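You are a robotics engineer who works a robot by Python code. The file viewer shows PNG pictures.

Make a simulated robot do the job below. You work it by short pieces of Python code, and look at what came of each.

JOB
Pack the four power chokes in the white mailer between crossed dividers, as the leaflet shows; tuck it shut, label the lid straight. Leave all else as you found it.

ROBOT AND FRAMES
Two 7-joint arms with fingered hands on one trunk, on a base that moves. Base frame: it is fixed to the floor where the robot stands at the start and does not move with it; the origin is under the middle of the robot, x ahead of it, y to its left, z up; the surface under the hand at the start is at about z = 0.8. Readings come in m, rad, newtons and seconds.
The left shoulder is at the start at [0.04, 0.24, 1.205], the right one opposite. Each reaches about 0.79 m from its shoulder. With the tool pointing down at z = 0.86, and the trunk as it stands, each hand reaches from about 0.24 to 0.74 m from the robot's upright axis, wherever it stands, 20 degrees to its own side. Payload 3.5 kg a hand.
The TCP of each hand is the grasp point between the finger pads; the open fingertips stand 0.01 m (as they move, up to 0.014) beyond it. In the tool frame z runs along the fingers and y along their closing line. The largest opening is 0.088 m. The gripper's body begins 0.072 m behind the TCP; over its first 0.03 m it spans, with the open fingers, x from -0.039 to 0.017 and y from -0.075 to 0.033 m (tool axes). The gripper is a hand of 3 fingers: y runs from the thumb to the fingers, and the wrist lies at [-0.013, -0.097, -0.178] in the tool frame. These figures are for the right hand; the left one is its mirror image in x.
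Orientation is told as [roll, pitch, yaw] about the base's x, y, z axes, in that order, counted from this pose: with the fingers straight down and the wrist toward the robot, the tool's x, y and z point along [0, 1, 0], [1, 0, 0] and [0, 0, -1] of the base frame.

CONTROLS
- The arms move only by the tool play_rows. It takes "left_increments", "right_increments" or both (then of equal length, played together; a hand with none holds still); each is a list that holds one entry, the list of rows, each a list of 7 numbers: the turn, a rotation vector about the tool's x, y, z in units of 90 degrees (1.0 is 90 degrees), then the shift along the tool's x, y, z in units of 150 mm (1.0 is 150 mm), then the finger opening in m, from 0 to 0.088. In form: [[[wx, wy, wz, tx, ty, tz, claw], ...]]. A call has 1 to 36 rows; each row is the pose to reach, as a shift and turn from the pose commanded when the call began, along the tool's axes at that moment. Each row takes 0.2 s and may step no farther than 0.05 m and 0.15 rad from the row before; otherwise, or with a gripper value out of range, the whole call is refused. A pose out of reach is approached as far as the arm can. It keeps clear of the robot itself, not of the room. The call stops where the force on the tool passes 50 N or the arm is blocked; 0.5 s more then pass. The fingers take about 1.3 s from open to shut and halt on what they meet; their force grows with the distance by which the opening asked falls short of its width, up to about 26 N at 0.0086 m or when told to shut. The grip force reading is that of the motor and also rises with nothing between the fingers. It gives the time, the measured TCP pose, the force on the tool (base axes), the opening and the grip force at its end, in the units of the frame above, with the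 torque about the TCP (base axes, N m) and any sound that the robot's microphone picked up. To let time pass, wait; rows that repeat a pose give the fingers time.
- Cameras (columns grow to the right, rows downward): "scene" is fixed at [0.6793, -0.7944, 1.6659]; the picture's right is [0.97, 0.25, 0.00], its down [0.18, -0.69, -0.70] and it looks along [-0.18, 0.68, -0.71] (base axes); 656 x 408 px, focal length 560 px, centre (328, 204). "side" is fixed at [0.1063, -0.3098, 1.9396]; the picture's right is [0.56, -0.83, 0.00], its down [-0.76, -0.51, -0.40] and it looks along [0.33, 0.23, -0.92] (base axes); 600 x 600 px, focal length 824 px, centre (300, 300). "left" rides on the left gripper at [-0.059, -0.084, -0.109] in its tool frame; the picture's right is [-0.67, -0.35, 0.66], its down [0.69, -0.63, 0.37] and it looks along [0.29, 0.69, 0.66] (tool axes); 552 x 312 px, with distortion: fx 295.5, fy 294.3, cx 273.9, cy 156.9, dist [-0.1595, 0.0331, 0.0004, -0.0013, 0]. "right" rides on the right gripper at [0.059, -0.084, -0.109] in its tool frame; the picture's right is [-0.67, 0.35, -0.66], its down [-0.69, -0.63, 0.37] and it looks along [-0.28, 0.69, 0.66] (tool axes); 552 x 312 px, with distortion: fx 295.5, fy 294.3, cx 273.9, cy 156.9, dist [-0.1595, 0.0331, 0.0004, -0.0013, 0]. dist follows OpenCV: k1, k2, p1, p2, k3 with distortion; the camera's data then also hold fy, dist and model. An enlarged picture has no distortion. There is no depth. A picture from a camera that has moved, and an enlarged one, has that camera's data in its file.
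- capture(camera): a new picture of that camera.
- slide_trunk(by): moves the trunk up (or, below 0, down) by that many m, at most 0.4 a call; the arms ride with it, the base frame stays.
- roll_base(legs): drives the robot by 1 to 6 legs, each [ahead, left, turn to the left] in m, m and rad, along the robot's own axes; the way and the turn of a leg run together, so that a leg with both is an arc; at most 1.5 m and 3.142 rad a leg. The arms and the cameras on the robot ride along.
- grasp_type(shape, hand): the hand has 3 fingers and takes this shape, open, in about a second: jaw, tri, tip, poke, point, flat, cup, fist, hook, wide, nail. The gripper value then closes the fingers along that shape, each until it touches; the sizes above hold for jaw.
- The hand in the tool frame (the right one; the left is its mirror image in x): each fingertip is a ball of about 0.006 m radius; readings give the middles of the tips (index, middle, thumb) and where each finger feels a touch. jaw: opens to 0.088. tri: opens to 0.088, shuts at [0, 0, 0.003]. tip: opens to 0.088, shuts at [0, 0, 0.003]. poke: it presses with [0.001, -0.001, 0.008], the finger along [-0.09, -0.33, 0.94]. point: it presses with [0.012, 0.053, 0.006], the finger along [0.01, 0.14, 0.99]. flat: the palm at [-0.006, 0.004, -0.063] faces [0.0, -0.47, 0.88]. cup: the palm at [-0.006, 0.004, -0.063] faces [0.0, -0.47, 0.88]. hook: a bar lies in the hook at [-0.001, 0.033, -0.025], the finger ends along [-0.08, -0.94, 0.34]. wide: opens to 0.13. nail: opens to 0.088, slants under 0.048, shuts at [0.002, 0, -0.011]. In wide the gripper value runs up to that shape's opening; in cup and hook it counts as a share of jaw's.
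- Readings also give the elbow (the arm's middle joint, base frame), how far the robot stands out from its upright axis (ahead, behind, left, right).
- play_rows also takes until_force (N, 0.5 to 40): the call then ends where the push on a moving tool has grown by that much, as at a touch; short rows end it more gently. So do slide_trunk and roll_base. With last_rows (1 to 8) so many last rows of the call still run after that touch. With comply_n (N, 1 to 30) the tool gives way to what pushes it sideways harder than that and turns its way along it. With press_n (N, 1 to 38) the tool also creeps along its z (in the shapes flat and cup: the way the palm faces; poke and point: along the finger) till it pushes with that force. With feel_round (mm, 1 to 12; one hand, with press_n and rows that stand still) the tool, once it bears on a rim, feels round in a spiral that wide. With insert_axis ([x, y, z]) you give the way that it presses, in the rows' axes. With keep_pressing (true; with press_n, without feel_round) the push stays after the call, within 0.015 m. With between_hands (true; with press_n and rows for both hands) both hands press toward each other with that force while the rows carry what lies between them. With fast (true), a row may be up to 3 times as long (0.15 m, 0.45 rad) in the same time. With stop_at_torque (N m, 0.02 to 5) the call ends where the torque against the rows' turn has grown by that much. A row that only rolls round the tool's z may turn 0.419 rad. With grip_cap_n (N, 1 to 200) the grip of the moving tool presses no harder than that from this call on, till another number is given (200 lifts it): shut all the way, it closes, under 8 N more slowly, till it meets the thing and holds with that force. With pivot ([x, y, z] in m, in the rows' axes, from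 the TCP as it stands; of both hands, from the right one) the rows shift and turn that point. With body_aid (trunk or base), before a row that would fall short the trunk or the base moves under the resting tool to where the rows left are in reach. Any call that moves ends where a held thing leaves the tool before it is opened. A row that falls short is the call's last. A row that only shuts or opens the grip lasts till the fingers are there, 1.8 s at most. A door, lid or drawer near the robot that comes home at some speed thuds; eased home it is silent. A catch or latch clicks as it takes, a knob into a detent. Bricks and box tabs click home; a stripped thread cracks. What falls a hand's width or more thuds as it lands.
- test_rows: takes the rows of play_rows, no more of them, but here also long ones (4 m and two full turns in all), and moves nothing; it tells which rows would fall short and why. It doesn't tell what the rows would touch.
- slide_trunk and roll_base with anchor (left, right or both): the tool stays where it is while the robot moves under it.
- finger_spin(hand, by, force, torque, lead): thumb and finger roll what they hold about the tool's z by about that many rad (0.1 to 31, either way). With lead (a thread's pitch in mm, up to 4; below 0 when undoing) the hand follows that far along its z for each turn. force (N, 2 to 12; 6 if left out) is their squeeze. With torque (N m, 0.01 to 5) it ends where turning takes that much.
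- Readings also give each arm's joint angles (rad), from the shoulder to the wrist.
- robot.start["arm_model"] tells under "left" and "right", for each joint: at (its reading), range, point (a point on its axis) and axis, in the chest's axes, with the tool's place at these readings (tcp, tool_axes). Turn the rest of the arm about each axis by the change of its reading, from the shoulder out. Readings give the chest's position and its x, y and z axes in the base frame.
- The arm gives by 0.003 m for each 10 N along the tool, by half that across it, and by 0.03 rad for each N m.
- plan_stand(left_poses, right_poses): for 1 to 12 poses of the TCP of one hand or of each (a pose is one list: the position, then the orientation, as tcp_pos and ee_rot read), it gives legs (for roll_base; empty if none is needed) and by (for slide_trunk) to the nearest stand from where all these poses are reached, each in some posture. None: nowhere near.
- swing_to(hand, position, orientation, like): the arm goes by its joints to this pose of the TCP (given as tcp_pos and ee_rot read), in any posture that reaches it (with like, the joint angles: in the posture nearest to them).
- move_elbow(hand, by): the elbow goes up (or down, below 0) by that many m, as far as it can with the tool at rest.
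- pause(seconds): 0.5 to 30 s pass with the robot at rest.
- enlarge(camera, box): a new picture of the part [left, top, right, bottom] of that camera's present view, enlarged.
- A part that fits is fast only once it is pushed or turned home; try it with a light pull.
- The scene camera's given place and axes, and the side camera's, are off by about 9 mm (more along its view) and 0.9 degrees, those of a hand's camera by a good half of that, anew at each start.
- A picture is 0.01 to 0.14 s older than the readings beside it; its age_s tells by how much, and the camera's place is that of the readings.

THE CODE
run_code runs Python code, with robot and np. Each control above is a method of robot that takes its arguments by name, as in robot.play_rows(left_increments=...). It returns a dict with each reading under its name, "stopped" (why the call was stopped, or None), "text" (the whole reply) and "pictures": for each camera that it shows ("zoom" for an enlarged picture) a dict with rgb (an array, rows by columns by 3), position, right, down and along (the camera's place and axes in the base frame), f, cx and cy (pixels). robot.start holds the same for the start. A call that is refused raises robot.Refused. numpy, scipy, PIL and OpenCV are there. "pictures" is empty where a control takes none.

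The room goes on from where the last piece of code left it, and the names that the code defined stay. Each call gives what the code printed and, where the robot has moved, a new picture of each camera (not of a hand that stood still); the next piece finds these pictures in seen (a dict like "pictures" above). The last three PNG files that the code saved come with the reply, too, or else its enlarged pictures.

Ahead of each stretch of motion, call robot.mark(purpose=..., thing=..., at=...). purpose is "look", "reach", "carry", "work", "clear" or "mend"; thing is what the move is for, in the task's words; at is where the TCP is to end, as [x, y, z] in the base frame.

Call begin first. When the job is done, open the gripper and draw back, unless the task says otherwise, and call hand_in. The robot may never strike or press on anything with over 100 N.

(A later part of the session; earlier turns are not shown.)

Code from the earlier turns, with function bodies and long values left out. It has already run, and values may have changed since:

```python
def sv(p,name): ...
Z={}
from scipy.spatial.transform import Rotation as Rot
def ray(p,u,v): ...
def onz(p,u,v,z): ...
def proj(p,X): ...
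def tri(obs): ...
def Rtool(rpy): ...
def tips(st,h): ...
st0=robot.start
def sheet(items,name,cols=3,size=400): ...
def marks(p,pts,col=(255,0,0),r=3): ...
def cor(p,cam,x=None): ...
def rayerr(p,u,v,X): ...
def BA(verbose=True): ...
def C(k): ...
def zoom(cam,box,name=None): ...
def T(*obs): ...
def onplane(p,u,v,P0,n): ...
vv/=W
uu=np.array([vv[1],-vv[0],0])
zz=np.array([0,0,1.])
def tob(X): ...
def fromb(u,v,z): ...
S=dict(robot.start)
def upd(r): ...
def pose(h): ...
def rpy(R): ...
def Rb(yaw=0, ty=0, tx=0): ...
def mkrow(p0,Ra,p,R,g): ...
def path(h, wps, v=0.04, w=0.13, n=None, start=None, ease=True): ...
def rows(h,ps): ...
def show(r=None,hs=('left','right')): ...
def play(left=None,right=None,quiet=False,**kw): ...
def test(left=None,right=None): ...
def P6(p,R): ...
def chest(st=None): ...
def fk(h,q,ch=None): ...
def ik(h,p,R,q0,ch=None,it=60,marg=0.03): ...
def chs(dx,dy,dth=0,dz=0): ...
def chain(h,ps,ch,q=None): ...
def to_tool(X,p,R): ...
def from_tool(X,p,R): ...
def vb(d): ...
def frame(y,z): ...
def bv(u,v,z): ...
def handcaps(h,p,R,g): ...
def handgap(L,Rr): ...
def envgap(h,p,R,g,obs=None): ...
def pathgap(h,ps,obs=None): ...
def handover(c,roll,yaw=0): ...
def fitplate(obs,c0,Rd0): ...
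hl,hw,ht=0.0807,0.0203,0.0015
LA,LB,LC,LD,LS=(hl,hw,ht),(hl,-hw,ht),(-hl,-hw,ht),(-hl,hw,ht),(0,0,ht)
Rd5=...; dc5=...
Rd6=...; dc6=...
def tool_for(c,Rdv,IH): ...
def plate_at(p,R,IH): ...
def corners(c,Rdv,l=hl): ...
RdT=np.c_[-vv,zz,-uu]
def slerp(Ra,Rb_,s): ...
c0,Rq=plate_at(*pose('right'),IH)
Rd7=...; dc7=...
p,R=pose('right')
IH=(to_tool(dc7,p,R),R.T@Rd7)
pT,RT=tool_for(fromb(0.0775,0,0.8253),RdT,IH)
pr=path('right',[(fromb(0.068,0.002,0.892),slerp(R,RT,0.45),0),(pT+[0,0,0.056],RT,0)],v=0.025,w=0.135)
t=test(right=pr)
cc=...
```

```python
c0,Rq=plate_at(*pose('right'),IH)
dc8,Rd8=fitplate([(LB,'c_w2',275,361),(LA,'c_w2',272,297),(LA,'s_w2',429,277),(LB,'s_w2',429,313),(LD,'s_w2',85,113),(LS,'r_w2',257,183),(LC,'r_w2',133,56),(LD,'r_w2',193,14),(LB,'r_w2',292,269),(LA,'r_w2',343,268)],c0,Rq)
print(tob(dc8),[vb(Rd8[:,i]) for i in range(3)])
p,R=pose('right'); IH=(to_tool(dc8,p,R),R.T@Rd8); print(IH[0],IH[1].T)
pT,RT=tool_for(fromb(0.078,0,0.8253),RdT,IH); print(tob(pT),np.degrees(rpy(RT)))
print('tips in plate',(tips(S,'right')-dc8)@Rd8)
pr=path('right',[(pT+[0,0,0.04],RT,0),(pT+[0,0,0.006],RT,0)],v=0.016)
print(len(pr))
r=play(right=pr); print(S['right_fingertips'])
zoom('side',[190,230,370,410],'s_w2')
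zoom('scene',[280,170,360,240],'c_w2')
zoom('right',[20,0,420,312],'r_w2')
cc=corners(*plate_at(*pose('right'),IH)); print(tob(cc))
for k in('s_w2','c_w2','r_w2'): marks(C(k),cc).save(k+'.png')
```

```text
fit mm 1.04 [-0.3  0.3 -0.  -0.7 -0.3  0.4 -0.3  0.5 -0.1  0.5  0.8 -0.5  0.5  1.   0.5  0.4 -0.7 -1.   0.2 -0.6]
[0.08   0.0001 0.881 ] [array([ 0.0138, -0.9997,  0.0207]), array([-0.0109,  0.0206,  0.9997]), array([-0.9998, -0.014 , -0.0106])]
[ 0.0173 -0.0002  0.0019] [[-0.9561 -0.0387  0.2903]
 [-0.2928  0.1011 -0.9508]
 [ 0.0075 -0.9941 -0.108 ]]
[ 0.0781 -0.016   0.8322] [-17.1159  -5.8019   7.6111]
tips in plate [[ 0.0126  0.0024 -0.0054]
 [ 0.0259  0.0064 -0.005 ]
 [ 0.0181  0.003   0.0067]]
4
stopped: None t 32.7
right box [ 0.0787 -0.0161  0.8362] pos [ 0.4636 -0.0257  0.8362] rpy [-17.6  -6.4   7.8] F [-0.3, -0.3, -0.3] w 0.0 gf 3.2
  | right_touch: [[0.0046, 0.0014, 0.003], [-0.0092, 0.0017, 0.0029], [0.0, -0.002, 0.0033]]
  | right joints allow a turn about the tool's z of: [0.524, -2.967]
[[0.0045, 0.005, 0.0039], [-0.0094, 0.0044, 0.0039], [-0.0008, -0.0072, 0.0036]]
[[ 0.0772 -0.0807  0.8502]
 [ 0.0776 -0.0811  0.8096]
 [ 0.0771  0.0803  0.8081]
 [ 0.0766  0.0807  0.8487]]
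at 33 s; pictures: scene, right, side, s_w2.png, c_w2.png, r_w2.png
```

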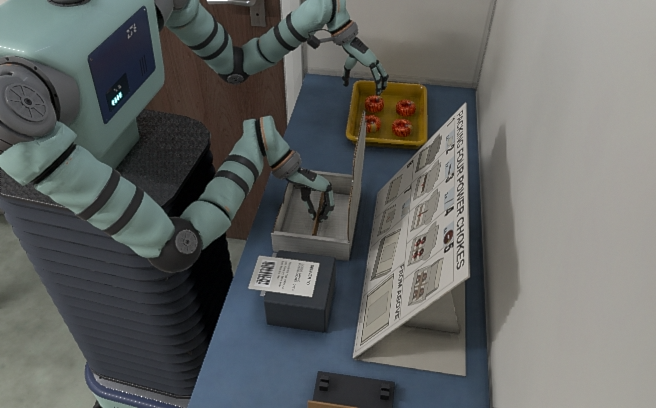

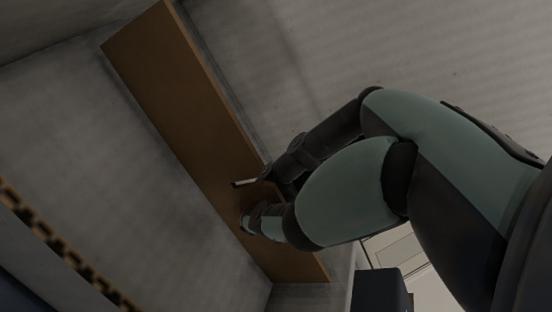

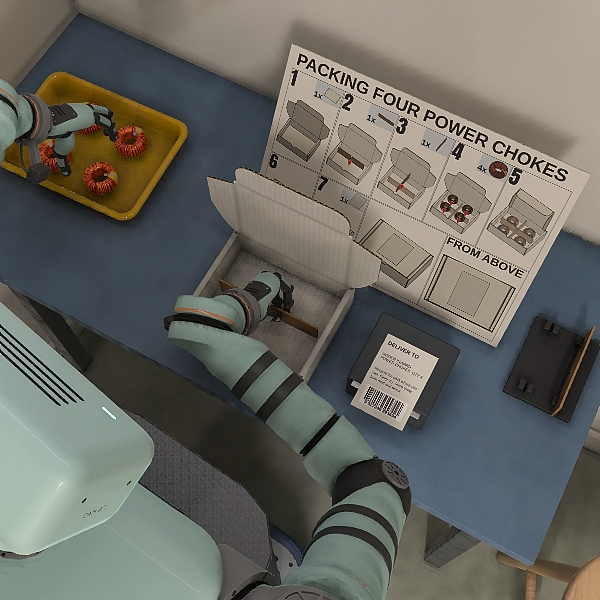

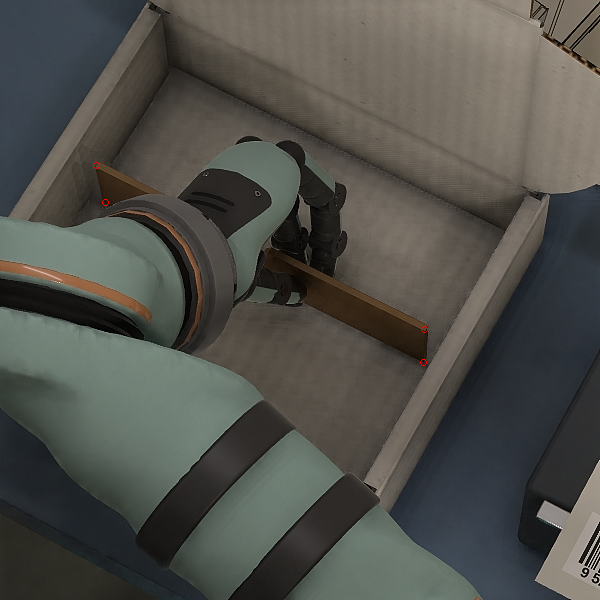

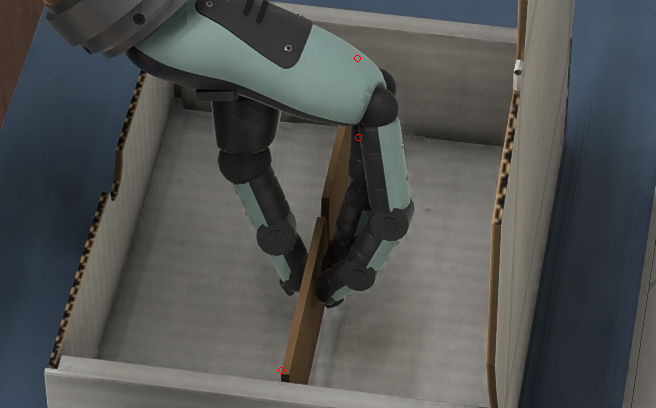

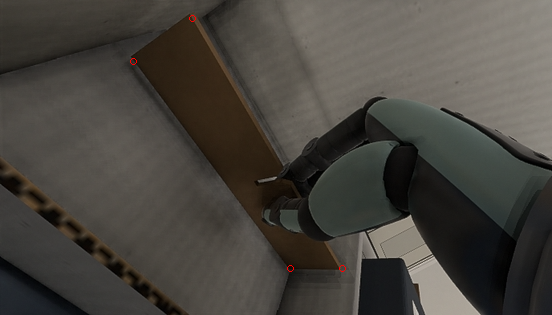

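```python
p,R=pose('right')
pr=[(p-[0,0,d],R,0) for d in (0.002,0.0035,0.005,0.0065,0.008)]
r=play(right=pr,until_force=1.5); print(S['right_fingertips'])
zoom('side',[190,230,370,410],'s_w2')
zoom('scene',[295,190,345,240],'c_w2')
zoom('right',[20,0,420,312],'r_w2')
cc=corners(*plate_at(*pose('right'),IH)); print(tob(cc))
for k in('s_w2','c_w2','r_w2'): marks(C(k),cc).save(k+'.png')
```

```text
stopped: stopped in row 5 (right hand): the force on the tool changed by as much as was asked; the commanded pose now lies on the row's line, as far along as the tool got t 34.5
right box [ 0.0783 -0.0175  0.8281] pos [ 0.4634 -0.0271  0.8281] rpy [-17.5  -6.3   7.8] F [0.1, -0.5, 0.7] w 0.0 gf 3.8
  | right_touch: [[0.0054, 0.0017, 0.003], [-0.0081, 0.001, 0.002], [0.0009, -0.002, 0.0026]]
  | right joints allow a turn about the tool's z of: [0.524, -2.967]
  | stopped in row 5 (right hand): the force on the tool changed by as much as was asked; the commanded pose now lies on the row's line, as far along as the tool got
[[0.0045, 0.005, 0.0039], [-0.0094, 0.0044, 0.0039], [-0.0008, -0.0072, 0.0036]]
[[ 0.0769 -0.0821  0.8419]
 [ 0.0772 -0.0824  0.8013]
 [ 0.0767  0.079   0.8002]
 [ 0.0763  0.0793  0.8408]]
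at 34 s; pictures: scene, right, side, s_w2.png, c_w2.png, r_w2.png
```

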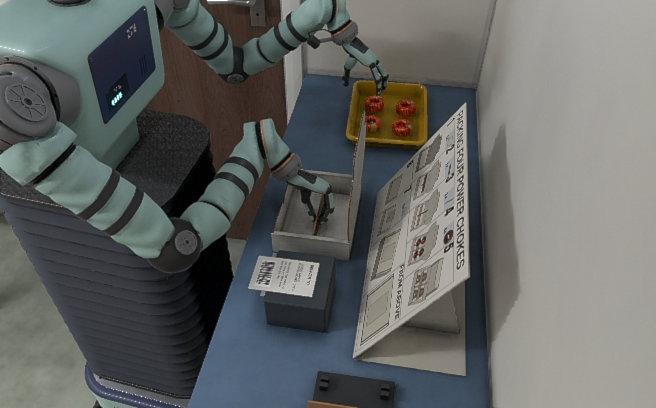

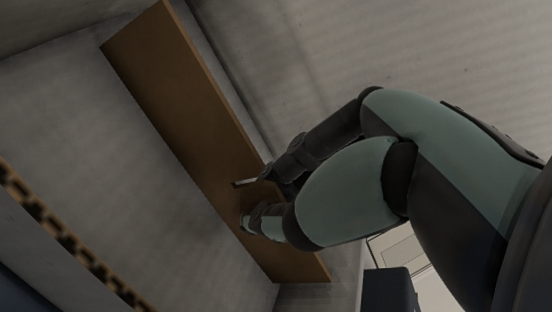

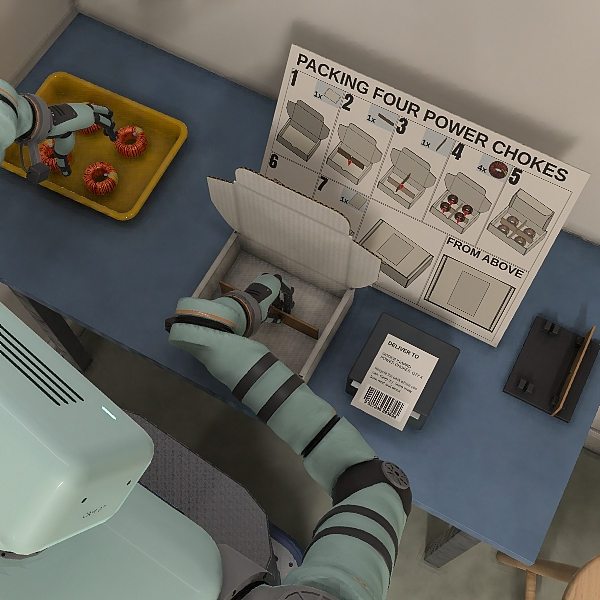

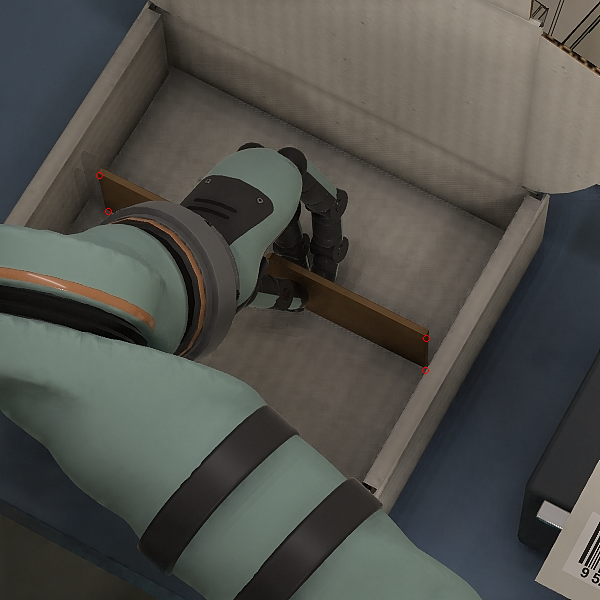

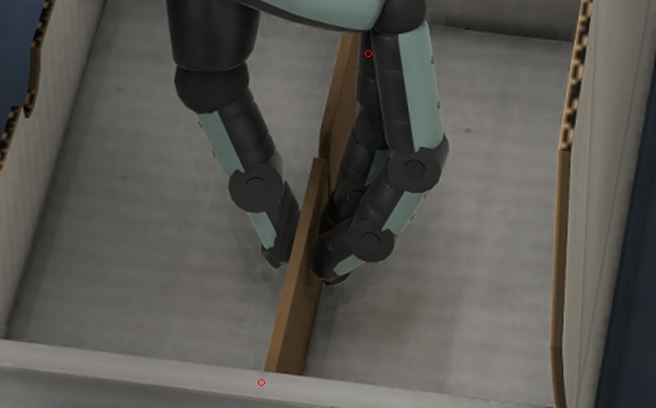

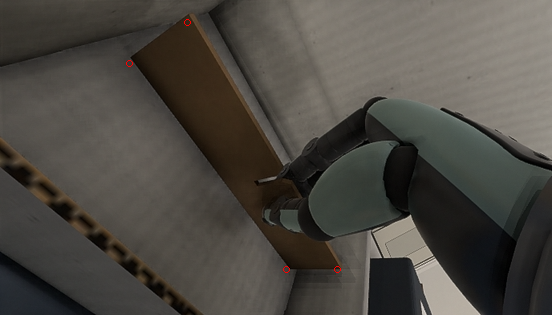

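```python
c0,Rq=plate_at(*pose('right'),IH)
dc9,Rd9=fitplate([((0.0052,hw,ht),'c_w2',314,159),(LA,'s_w2',428,335),(LB,'s_w2',428,366),(LD,'s_w2',100,174),(LS,'r_w2',257,182),(LC,'r_w2',131,59),(LD,'r_w2',188,16),(LB,'r_w2',291,269),(LA,'r_w2',341,268)],c0,Rq)
print(tob(dc9),[vb(Rd9[:,i]) for i in range(3)]); print(tob(corners(dc9,Rd9)))
q=Z['r_w2']; print(q['position'],from_tool([0.059,-0.084,-0.109],*pose('right')))
zoom('side',[280,300,340,360],'s_w3')
zoom('right',[70,0,250,150],'r_w3')
```

```text
fit mm 0.95 [ 0.1  0.1 -0.6 -0.2 -0.7 -0.  -0.5 -0.3 -0.2  0.9  0.6  0.9  0.7  0.7 -0.5 -0.9  0.6 -0. ]
[ 0.0789 -0.0014  0.8236] [array([ 0.0081, -0.9999,  0.011 ]), array([-0.0265,  0.0108,  0.9996]), array([-0.9996, -0.0084, -0.0264])]
[[ 0.0775 -0.0819  0.8448]
 [ 0.0786 -0.0823  0.8042]
 [ 0.0773  0.0791  0.8024]
 [ 0.0762  0.0795  0.843 ]]
[0.3593 0.0476 0.9068] [0.3592 0.0485 0.9045]
at 34 s; pictures: s_w3.png, r_w3.png
```

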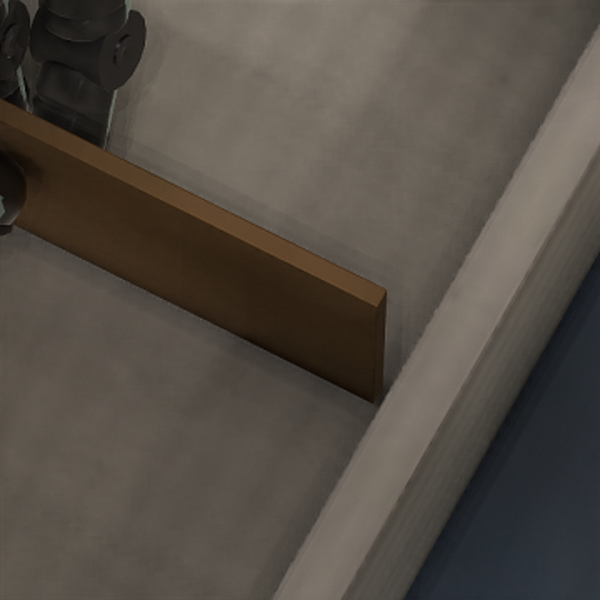

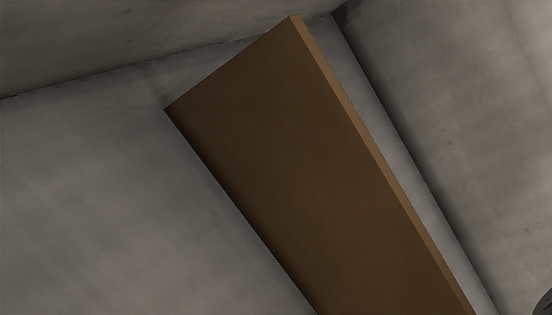

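```python
p,R=pose('right')
robot.mark(purpose='clear',thing='long divider',at=[float(a) for a in p+[0,0,0.07]])
r=play(right=[(p,R,0.014),(p,R,0.014)]); print(S['right_fingertips'])
zoom('scene',[295,190,345,240],'c_w2')
zoom('right',[20,0,420,312],'r_w2')
zoom('side',[280,300,340,360],'s_w3')
```

```text
stopped: None t 35.8
right box [ 0.0783 -0.0177  0.8277] pos [ 0.4634 -0.0273  0.8277] rpy [-17.5  -6.3   7.8] F [-0.2, 0.2, -0.5] w 0.0117 gf 0.0
  | left_mean force: [-0.18, -0.22, -0.05]
  | right_mean force: [-0.05, 0.31, 0.24]
  | right joints allow a turn about the tool's z of: [0.524, -2.967]
[[0.0051, 0.0125, 0.004], [-0.0091, 0.0125, 0.0045], [-0.0002, -0.0133, 0.0031]]
at 36 s; pictures: scene, right, side, c_w2.png, r_w2.png, s_w3.png
```

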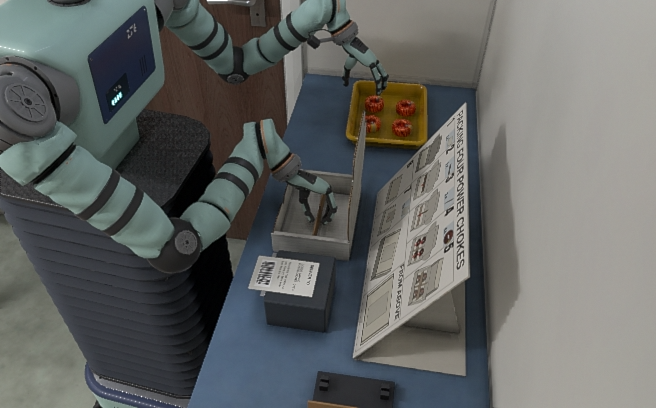

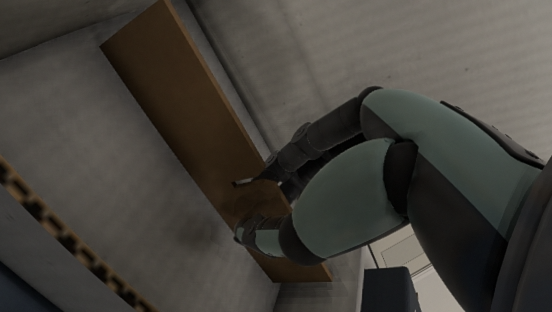

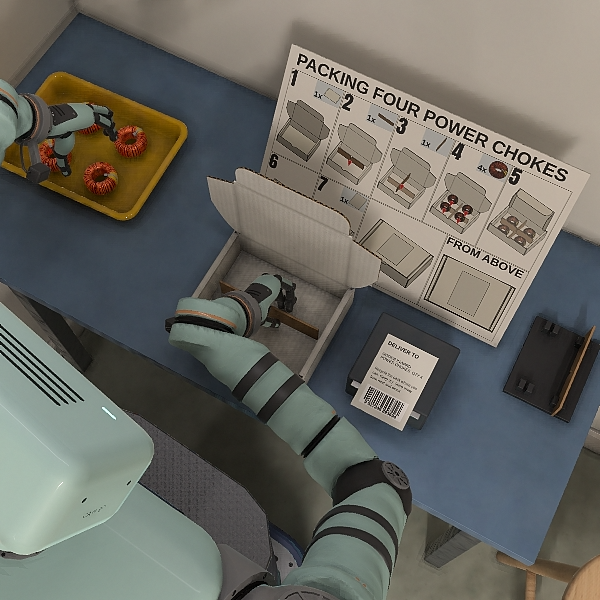

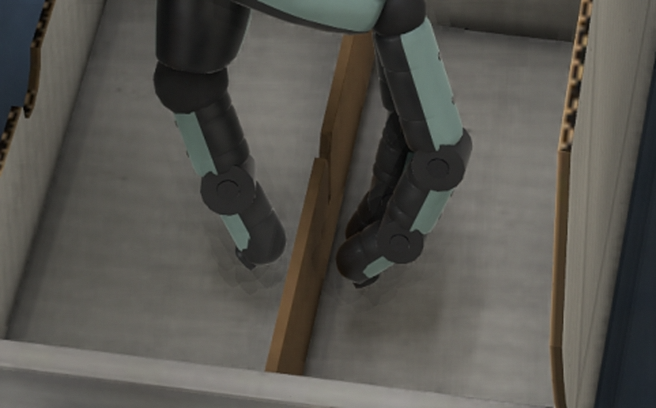

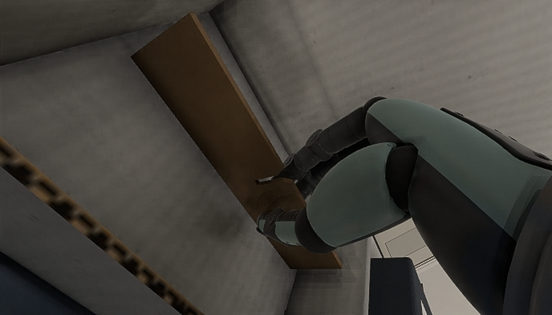

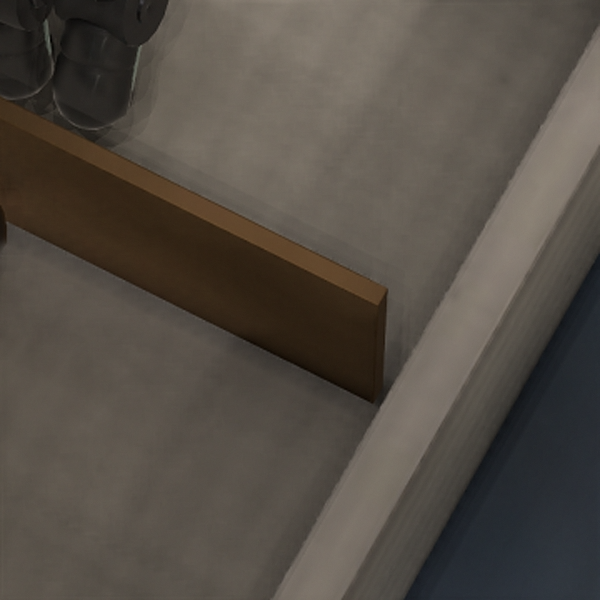

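```python
p,R=pose('right')
R2=Rb(90,-20); g2=fromb(0.177,-0.4224,0.837)
robot.mark(purpose='reach',thing='short divider',at=[float(a) for a in g2])
pr=path('right',[(p+[0,0,0.015],R,0.022),(p+[0,0,0.045],R,0.026),(fromb(0.07,-0.09,0.915),Rb(15,-18),0.026),(fromb(0.11,-0.30,0.93),Rb(60,-20),0.026),(g2+bv(-0.008,0,0.055),Rb(88,-20),0.024),(g2+[0,0,0.025],R2,0.022)],v=0.04,w=0.13)
print(len(pr),pathgap('right',pr)); print(tob([q[0] for q in pr[:6]])); t=test(right=pr+[(g2,R2,0.02)])
if 'every row' in t['text']:
    r=play(right=pr)
    zoom('right',[60,100,420,312],'r_g2'); marks(C('r_g2'),[fromb(0.1335,-0.4224,0.85),fromb(0.269,-0.4224,0.85),*tips(S,'right')]).save('r_g2.png')
    zoom('side',[180,230,360,410],'s_ld'); zoom('scene',[270,165,370,250],'c_ld')
    print(tob(tips(S,'right')))
```

```text
18 {'front': 0.027, 'lw': 0.055, 'rw': 0.048, 'lid': 0.029, 'wings': 0.028, 'floor': 0.032, 'disp': 0.034}
[[ 0.0783 -0.0177  0.8469]
 [ 0.0783 -0.0177  0.8706]
 [ 0.0771 -0.0279  0.8891]
 [ 0.0735 -0.0581  0.9059]
 [ 0.0698 -0.0918  0.9153]
 [ 0.0692 -0.1215  0.9193]]
every row is in reach
right fingertips at the last pose, as now bent (base frame): [[0.594, -0.408, 0.832], [0.607, -0.407, 0.837], [0.6, -0.435, 0.835]]
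stopped: None t 40.5
right box [ 0.1755 -0.4224  0.8636] pos [ 0.5981 -0.4211  0.8636] rpy [-19.7  -0.1  95.1] F [-1.3, -0.4, 0.5] w 0.0211 gf 0.0
  | right joints allow a turn about the tool's z of: [1.047, -2.793]
[[ 0.1727 -0.406   0.858 ]
 [ 0.186  -0.4053  0.8629]
 [ 0.1767 -0.4408  0.8615]]
at 41 s; pictures: scene, right, side, r_g2.png, s_ld.png, c_ld.png
```

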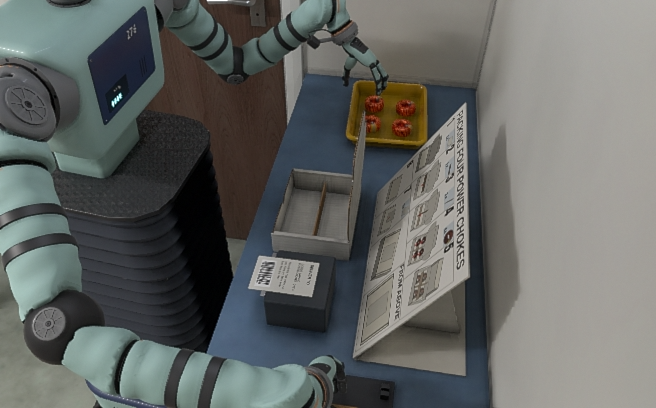

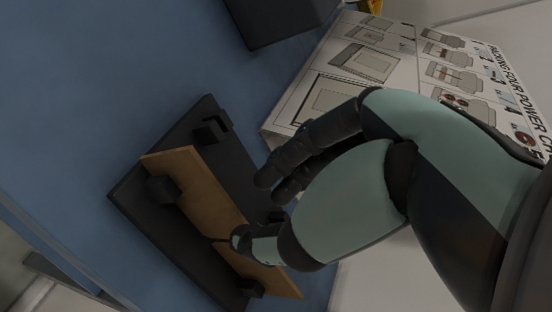

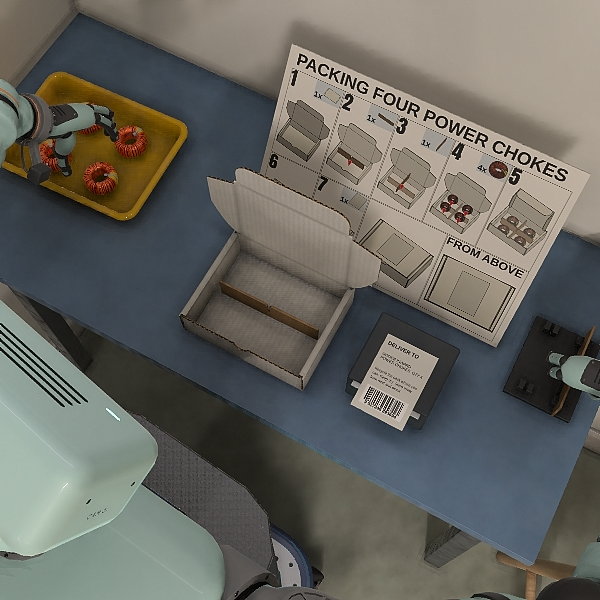

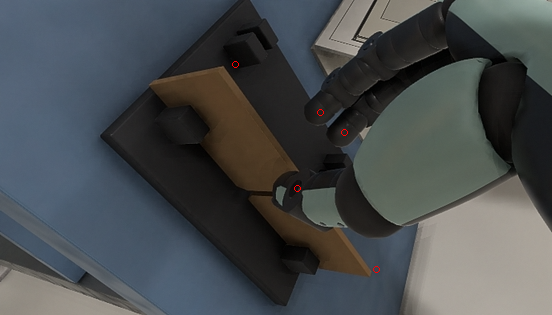

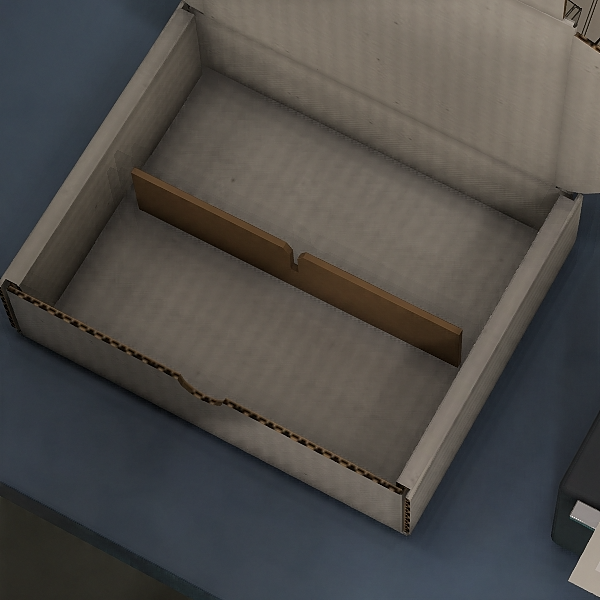

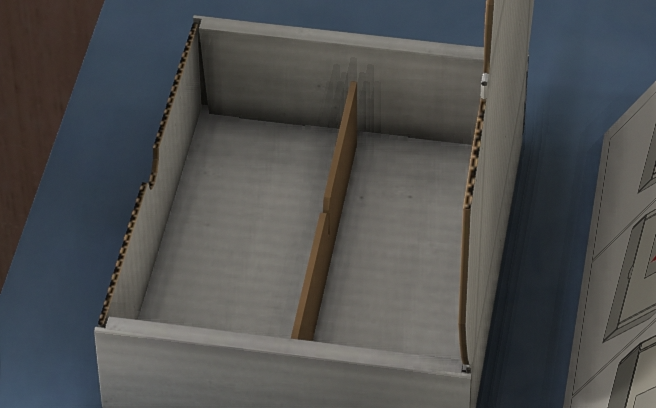

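```python
zoom('side',[520,330,600,420],'s_g2'); marks(C('s_g2'),[fromb(0.1335,-0.4224,0.85),fromb(0.269,-0.4224,0.85),*tips(S,'right')]).save('s_g2.png')
print(Z['r_g2']['position'],from_tool([0.059,-0.084,-0.109],*pose('right')))
print(fk('right',S['right_joint angles'])[0],pose('right')[0])
for (u,v),z in [((223,67),0.85),((372,275),0.85),((150,86),0.809)]: print(tob(onz(C('r_g2'),u,v,z)))
for n,(k,u,v) in {'L':('s_ld',134,170),'R':('s_ld',461,330),'sl':('s_ld',286,244),'sr':('s_ld',305,254)}.items(): print(n,tob(onz(C(k),u,v,0.8440)))
print(tob(T(('s_ld',134,170),('c_ld',353,80))[0]),tob(T(('s_ld',305,254),('c_ld',323,212))[0]))
```

```text
[ 0.5136 -0.5149  0.9453] [ 0.5137 -0.5131  0.9462]
[ 0.5971 -0.4207  0.8666] [ 0.5981 -0.4211  0.8636]
[ 0.1307 -0.4273  0.85  ]
[ 0.2658 -0.4272  0.85  ]
[ 0.1319 -0.4285  0.809 ]
L [0.0776 0.0793 0.844 ]
R [ 0.0799 -0.0812  0.844 ]
sl [0.0788 0.0038 0.844 ]
sr [ 0.0787 -0.0057  0.844 ]
[0.0772 0.079  0.8454] [ 0.0783 -0.0059  0.8449]
at 41 s; pictures: s_g2.png
```

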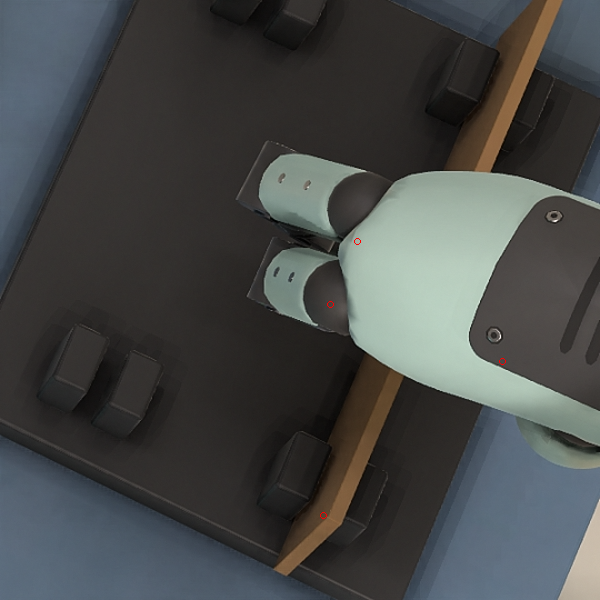

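```python
g2=fromb(0.1765,-0.4242,0.8365)
pr=path('right',[(g2,R2,0.012)],v=0.012)+[(g2,R2,0.0)]*3
r=play(right=pr,grip_cap_n=3.5); print(S['right_fingertips'])
zoom('right',[60,100,420,312],'r_g2')
```

```text
stopped: None t 43.1
right box [ 0.1755 -0.4243  0.8348] pos [ 0.5983 -0.423   0.8348] rpy [-20.1  -0.3  95.7] F [0.7, 1.0, 1.6] w 0.0 gf 3.8
  | left_mean force: [0.36, -0.23, 0.07]
  | right_mean force: [-0.14, 0.34, 0.59]
  | right_touch: [[0.0047, 0.0, 0.0038], [-0.0089, 0.0011, 0.0022], [0.0001, -0.0018, 0.0032]]
  | right joints allow a turn about the tool's z of: [1.047, -2.793]
[[0.0051, 0.0042, 0.0041], [-0.0094, 0.0058, 0.0026], [-0.0002, -0.0076, 0.0019]]
at 43 s; pictures: scene, right, side, r_g2.png
```

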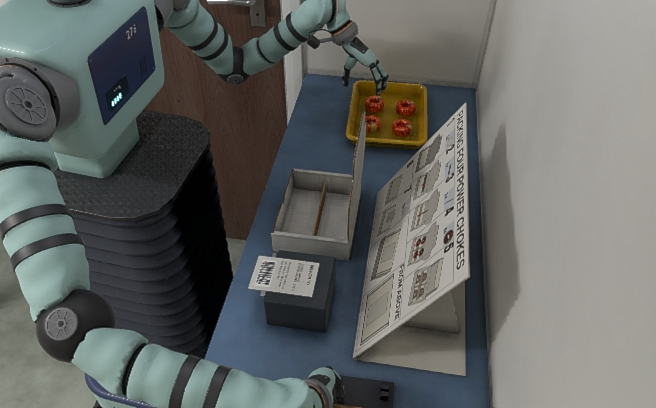

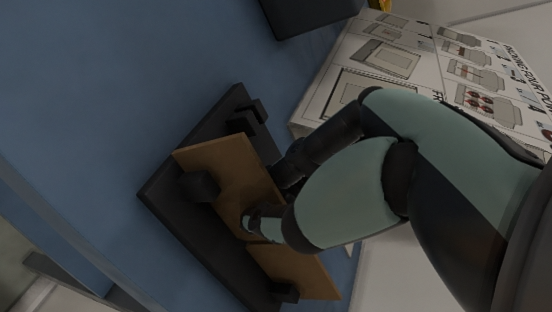

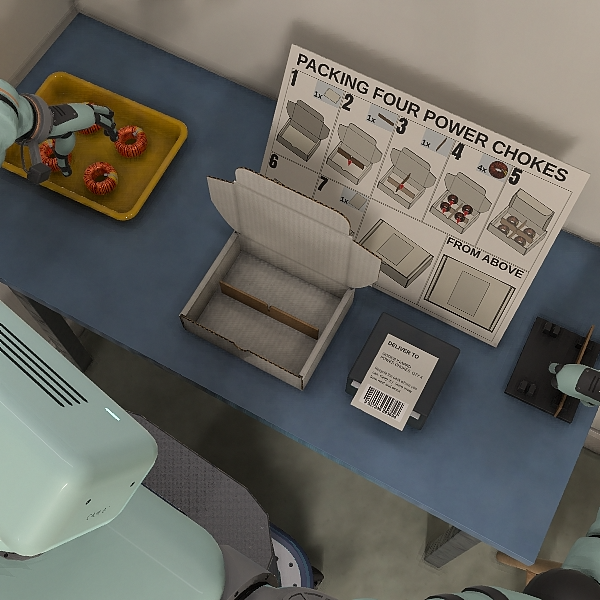

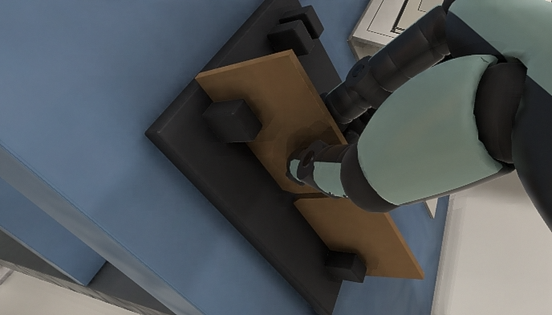

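```python
p,R=pose('right')
robot.mark(purpose='carry',thing='short divider',at=[float(a) for a in fromb(0.053,-0.001,0.83)])
pr=path('right',[(p+[0,0,0.036],R,0)],v=0.012)
r=play(right=pr); print(S['right_fingertips'])
zoom('right',[60,100,420,312],'r_g2'); zoom('side',[490,300,600,430],'s_g2')
```

```text
stopped: None t 44.3
right box [ 0.1752 -0.4232  0.8709] pos [ 0.5979 -0.4219  0.8709] rpy [-20.1  -0.3  95.7] F [0.0, 0.3, 0.2] w 0.0 gf 3.4
  | right_touch: [[0.0053, 0.0003, 0.004], [-0.0087, 0.001, 0.0022], [0.0013, -0.0026, 0.0031]]
  | right joints allow a turn about the tool's z of: [1.047, -2.793]
[[0.0059, 0.0042, 0.0041], [-0.0094, 0.0058, 0.0026], [0.0, -0.0073, 0.0038]]
at 44 s; pictures: scene, right, side, r_g2.png, s_g2.png
```

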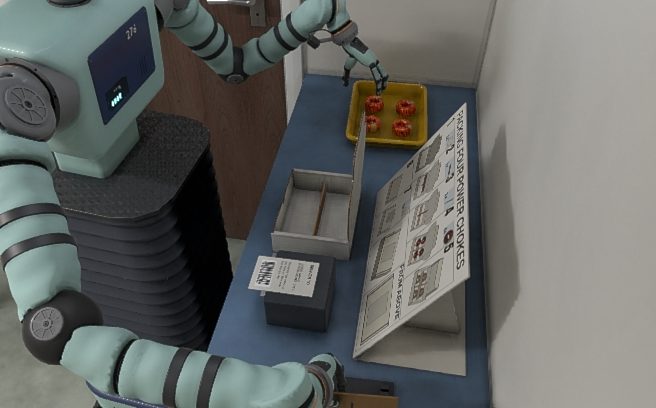

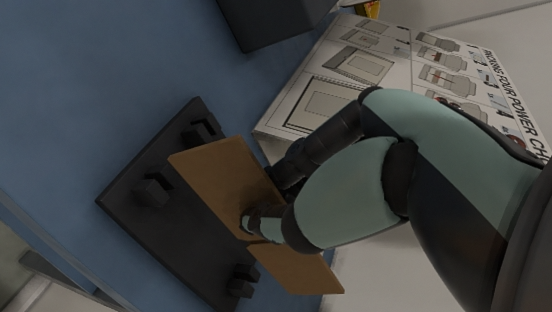

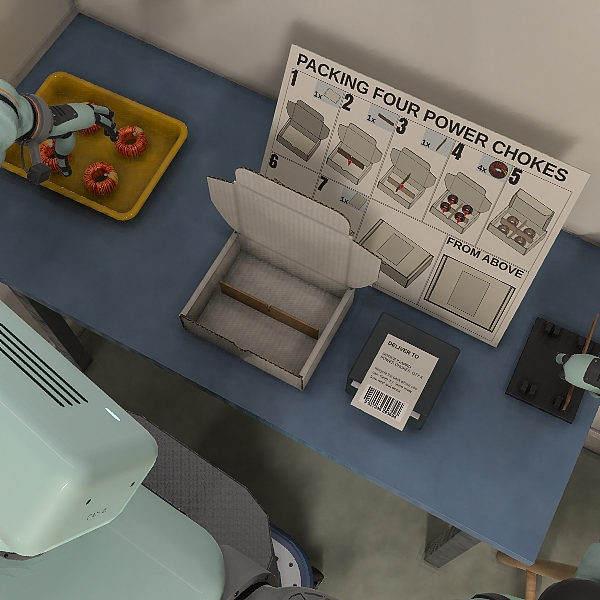

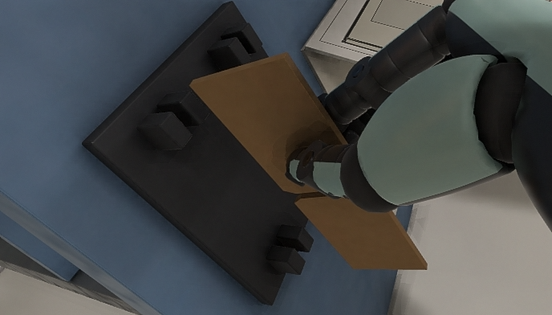

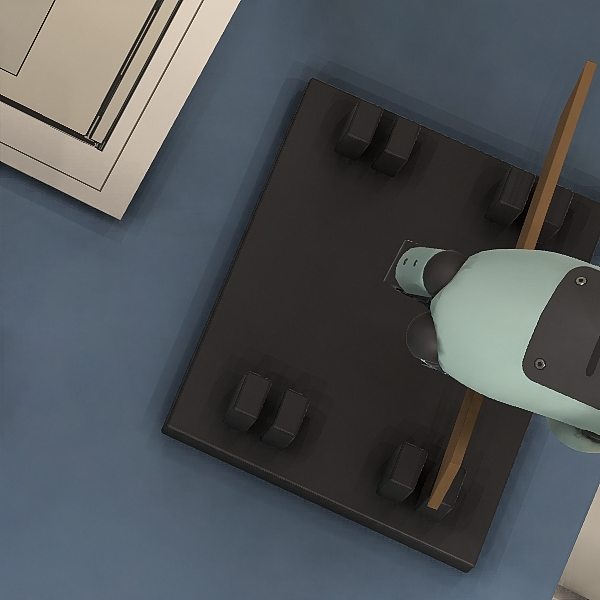

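```python
hl2=0.0677
LA2,LB2,LC2,LD2=(hl2,hw,ht),(hl2,-hw,ht),(-hl2,-hw,ht),(-hl2,hw,ht)
RdS=np.c_[uu,zz,-vv]
def campose_fix(k,h):
    # put a hand picture's camera on the pose last read, so that in-hand fits are free of reading noise
    p,R=pose(h); s=1 if h=='right' else -1
    q=dict(Z[k]); q['position']=p+R@CAMT[h][0]; A=R@CAMT[h][1]; q['right'],q['down'],q['along']=A.T; Z[k]=q
CAMT={}
for h in('left','right'):
    q=st0['pictures'][h]; p,R=np.array(st0[h+'_tcp_pos']),Rtool(st0[h+'_ee_rot'])
    CAMT[h]=(to_tool(q['position'],p,R),R.T@np.c_[q['right'],q['down'],q['along']]); print(CAMT[h][0])
print(Z['r_g2']['position'],from_tool(CAMT['right'][0],*pose('right')))
cS,RS=fitplate([(LC2,'r_g2',190,86),(LD2,'r_g2',288,56),(LB2,'r_g2',353,268),(LA2,'r_g2',426,268),((hl2,hw,0),'s_g2',591,63),((-hl2,-hw,0),'s_g2',433,507),((-hl2,hw,0),'s_g2',453,462)],fromb(0.2012,-0.424,0.865),RdS)
print(tob(cS),[vb(RS[:,i]) for i in range(3)])
p,R=pose('right'); IH=(to_tool(cS,p,R),R.T@RS); print(IH[0],IH[1].T); print('tips in plate',(tips(S,'right')-cS)@RS)
SLOT=fromb(0.0786,-0.001,0.8240)
pT,RT=tool_for(SLOT,RdS,IH); print(tob(pT),np.degrees(rpy(RT)),envgap('right',pT,RT,0.014))
pr=path('right',[(fromb(0.15,-0.40,0.905),R,0),(fromb(0.085,-0.29,0.925),slerp(R,RT,0.4),0),(fromb(0.05,-0.12,0.922),slerp(R,RT,0.8),0),(pT+[0,0,0.06],RT,0)],v=0.04,w=0.13)
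print(len(pr),pathgap('right',pr))
for q in pr: print(tob(corners(*plate_at(q[0],q[1],IH),l=hl2))[[0,1,2]].ravel())
t=test(right=pr+[(pT,RT,0)])
```

```text
[-0.0576 -0.0822 -0.1097]
[ 0.058  -0.0846 -0.1085]
[ 0.5149 -0.516   0.9527] [ 0.5151 -0.5156  0.9525]
fit mm 1.08 [ 1.   0.7  0.7  1.1 -0.3  0.4  0.5 -0.  -0.5  0.5 -0.8  0.8 -0.4  0.8]
[ 0.2021 -0.4231  0.8645] [array([0.9976, 0.0688, 0.0101]), array([-0.0199,  0.1432,  0.9895]), array([ 0.0666, -0.9873,  0.1442])]
[-0.023  -0.0001  0.0153] [[-0.9407  0.0636  0.3331]
 [-0.3211  0.1492 -0.9352]
 [-0.1091 -0.9868 -0.12  ]]
tips in plate [[-0.0307  0.0018 -0.0061]
 [-0.0167  0.0083 -0.0058]
 [-0.0259  0.0022  0.006 ]]
[ 0.0519 -0.0002  0.8309] [-18.9472  -8.5819  91.6944] {'front': 0.016, 'lw': 0.049, 'rw': 0.035, 'lid': 0.082, 'wings': 0.082, 'floor': 0.016, 'disp': 0.055}
15 {'front': 0.047, 'lw': 0.075, 'rw': 0.05, 'lid': 0.082, 'wings': 0.081, 'floor': 0.072, 'disp': 0.035}
[ 0.2588 -0.4086  0.9028  0.2596 -0.4144  0.8626  0.1245 -0.4237  0.8612]
[ 0.2457 -0.3956  0.9185  0.2465 -0.4015  0.8784  0.1115 -0.4108  0.877 ]
[ 0.2299 -0.3765  0.9263  0.2307 -0.3821  0.8861  0.0956 -0.3912  0.8848]
[ 0.2116 -0.3503  0.933   0.2122 -0.3554  0.8928  0.0771 -0.3634  0.8915]
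[ 0.1933 -0.3189  0.9377  0.1938 -0.3231  0.8973  0.0586 -0.3298  0.8962]
[ 0.1787 -0.2854  0.9392  0.1791 -0.2889  0.8988  0.0438 -0.2944  0.8978]
[ 0.1673 -0.2503  0.939   0.1676 -0.2532  0.8985  0.0323 -0.2578  0.8976]
[ 0.1574 -0.2129  0.9384  0.1576 -0.2153  0.8979  0.0223 -0.219   0.8971]
[ 0.1498 -0.1751  0.9375  0.15   -0.177   0.897   0.0147 -0.1799  0.8964]
[ 0.1454 -0.1386  0.9364  0.1455 -0.14    0.8958  0.0102 -0.1422  0.8954]
[ 0.144  -0.1048  0.9344  0.1441 -0.1058  0.8938  0.0087 -0.1073  0.8935]
[ 0.1435 -0.0736  0.9282  0.1436 -0.0743  0.8877  0.0082 -0.0753  0.8874]
[ 0.1438 -0.0457  0.9198  0.1438 -0.046   0.8792  0.0084 -0.0466  0.8791]
[ 0.1448 -0.0217  0.9114  0.1448 -0.0219  0.8708  0.0094 -0.0221  0.8707]
[ 0.1463 -0.0025  0.9043  0.1463 -0.0025  0.8637  0.0109 -0.0025  0.8637]
every row is in reach
right fingertips at the last pose, as now bent (base frame): [[0.434, -0.008, 0.824], [0.448, -0.006, 0.83], [0.44, -0.019, 0.825]]
at 44 s; pictures: scene, side
```

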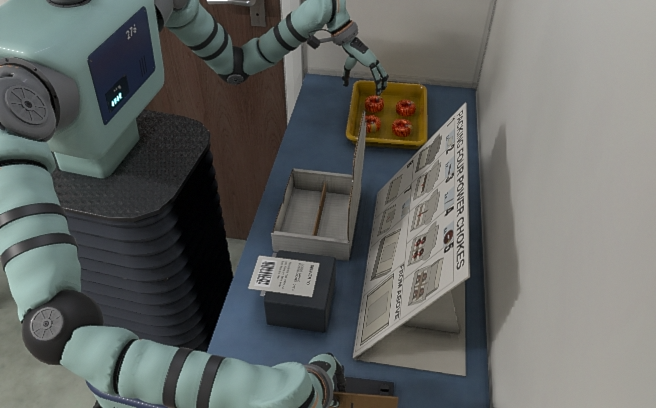

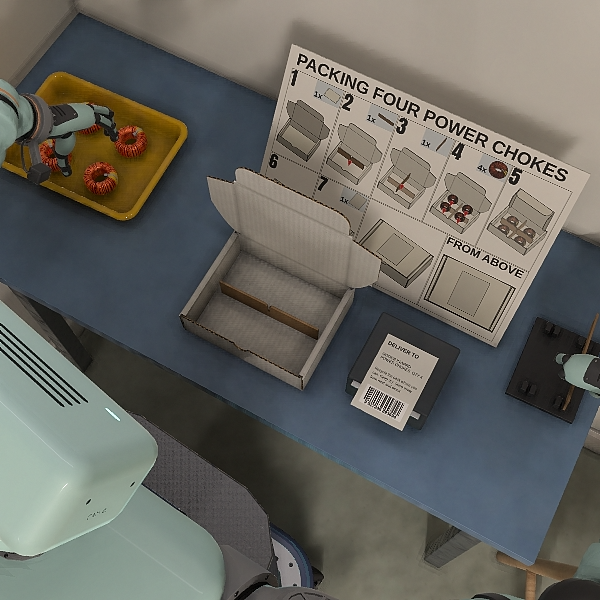

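```python
pr=path('right',[(fromb(0.15,-0.40,0.905),R,0),(fromb(0.08,-0.29,0.925),slerp(R,RT,0.4),0),(fromb(0.034,-0.125,0.922),slerp(R,RT,0.8),0),(pT+[0,0,0.058]-0.002*uu,RT,0)],v=0.04,w=0.13)
r=play(right=pr); print(S['right_fingertips'])
zoom('side',[195,235,345,385],'s_w2')
zoom('scene',[270,160,370,240],'c_w2')
zoom('right',[100,80,420,312],'r_w2')
cc=corners(*plate_at(*pose('right'),IH),l=hl2); print(tob(cc))
for k in('s_w2','c_w2','r_w2'): marks(C(k),cc).save(k+'.png')
```

```text
stopped: None t 48.7
right box [ 0.0529 -0.0009  0.887 ] pos [ 0.4365 -0.0129  0.887 ] rpy [-19.1  -8.1  91.7] F [-0.3, 0.0, 0.0] w 0.0 gf 3.2
  | right_touch: [[0.0048, 0.0002, 0.0043], [-0.0091, 0.0006, 0.0033], [0.0006, -0.0031, 0.0021]]
  | right joints allow a turn about the tool's z of: [1.222, -4.887]
[[0.0059, 0.0042, 0.0041], [-0.0094, 0.0058, 0.0026], [0.0, -0.0073, 0.0038]]
[[ 0.1473 -0.0031  0.9007]
 [ 0.1474 -0.0035  0.8601]
 [ 0.012  -0.0033  0.8597]
 [ 0.0119 -0.003   0.9003]]
at 49 s; pictures: scene, right, side, s_w2.png, c_w2.png, r_w2.png
```

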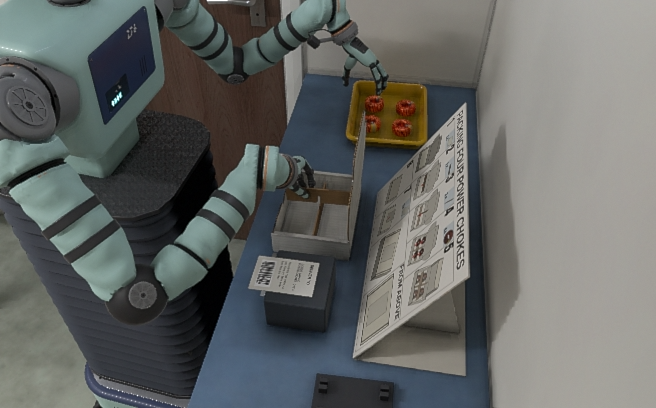

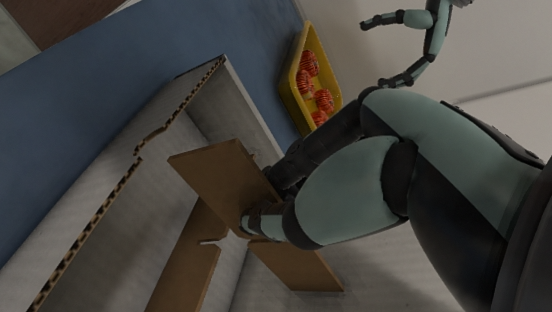

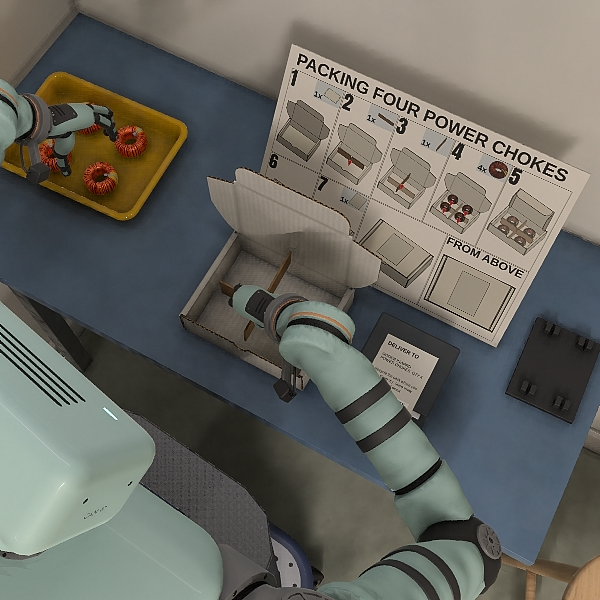

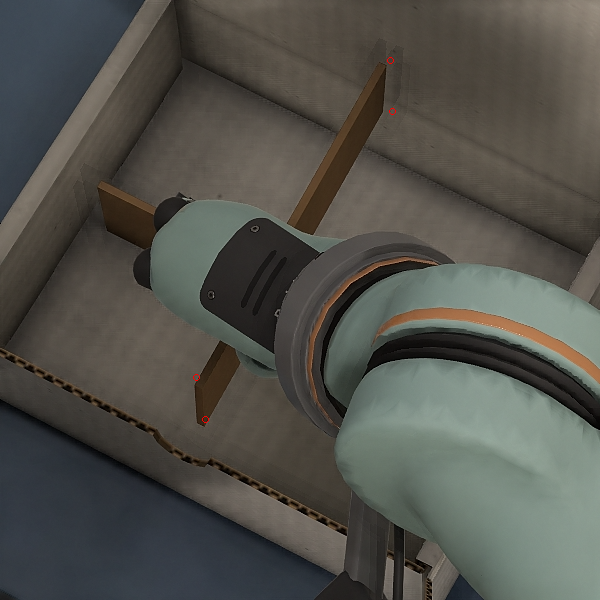

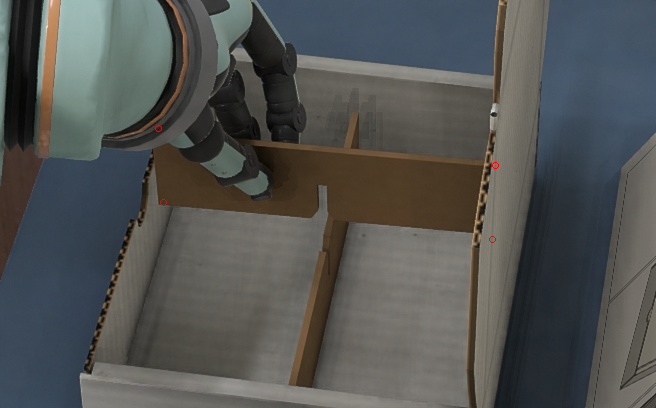

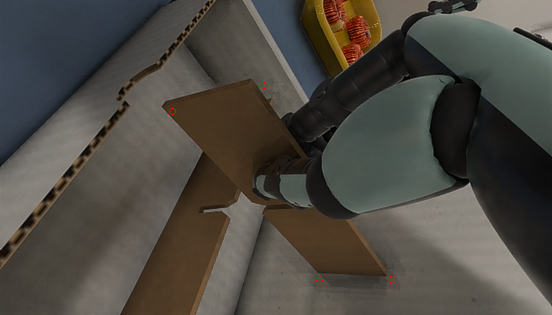

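```python
zoom('scene',[295,180,350,225],'c_w3'); zoom('right',[170,190,300,290],'r_w3')
c0,Rq=plate_at(*pose('right'),IH)
cS,RS=fitplate([((hl2,hw,0),'s_w2',383,64),((-hl2,-hw,0),'s_w2',203,425),(LB2,'s_w2',384,112),(LC2,'c_w2',159,205),(LS,'c_w2',323,186),(LC2,'r_w2',162,106),(LD2,'r_w2',248,80),(LB2,'r_w2',319,273),(LA2,'r_w2',385,275)],c0,Rq)
print(tob(cS),[vb(RS[:,i]) for i in range(3)])
sl=[cS+RS@np.array(x) for x in [(0,0,ht),(-0.005,-hw,ht),(0.005,-hw,ht)]]+[SLOT+bv(*x) for x in[(-ht,0,0),(-ht,0.005,hw),(-ht,-0.005,hw)]]
for k in('c_w3','r_w3'): marks(C(k),sl,r=2).save(k+'.png')
```

```text
fit mm 1.91 [-0.8  0.4 -1.9  0.1 -0.2  0.5  0.3  0.6 -0.8  0.   0.4  1.1  0.7  1.3 -0.6  0.6  1.1  0.1]
[ 0.0772 -0.001   0.8782] [array([0.9997, 0.0139, 0.0224]), array([-0.022 , -0.0316,  0.9993]), array([ 0.0146, -0.9994, -0.0313])]
at 49 s; pictures: c_w3.png, r_w3.png
```

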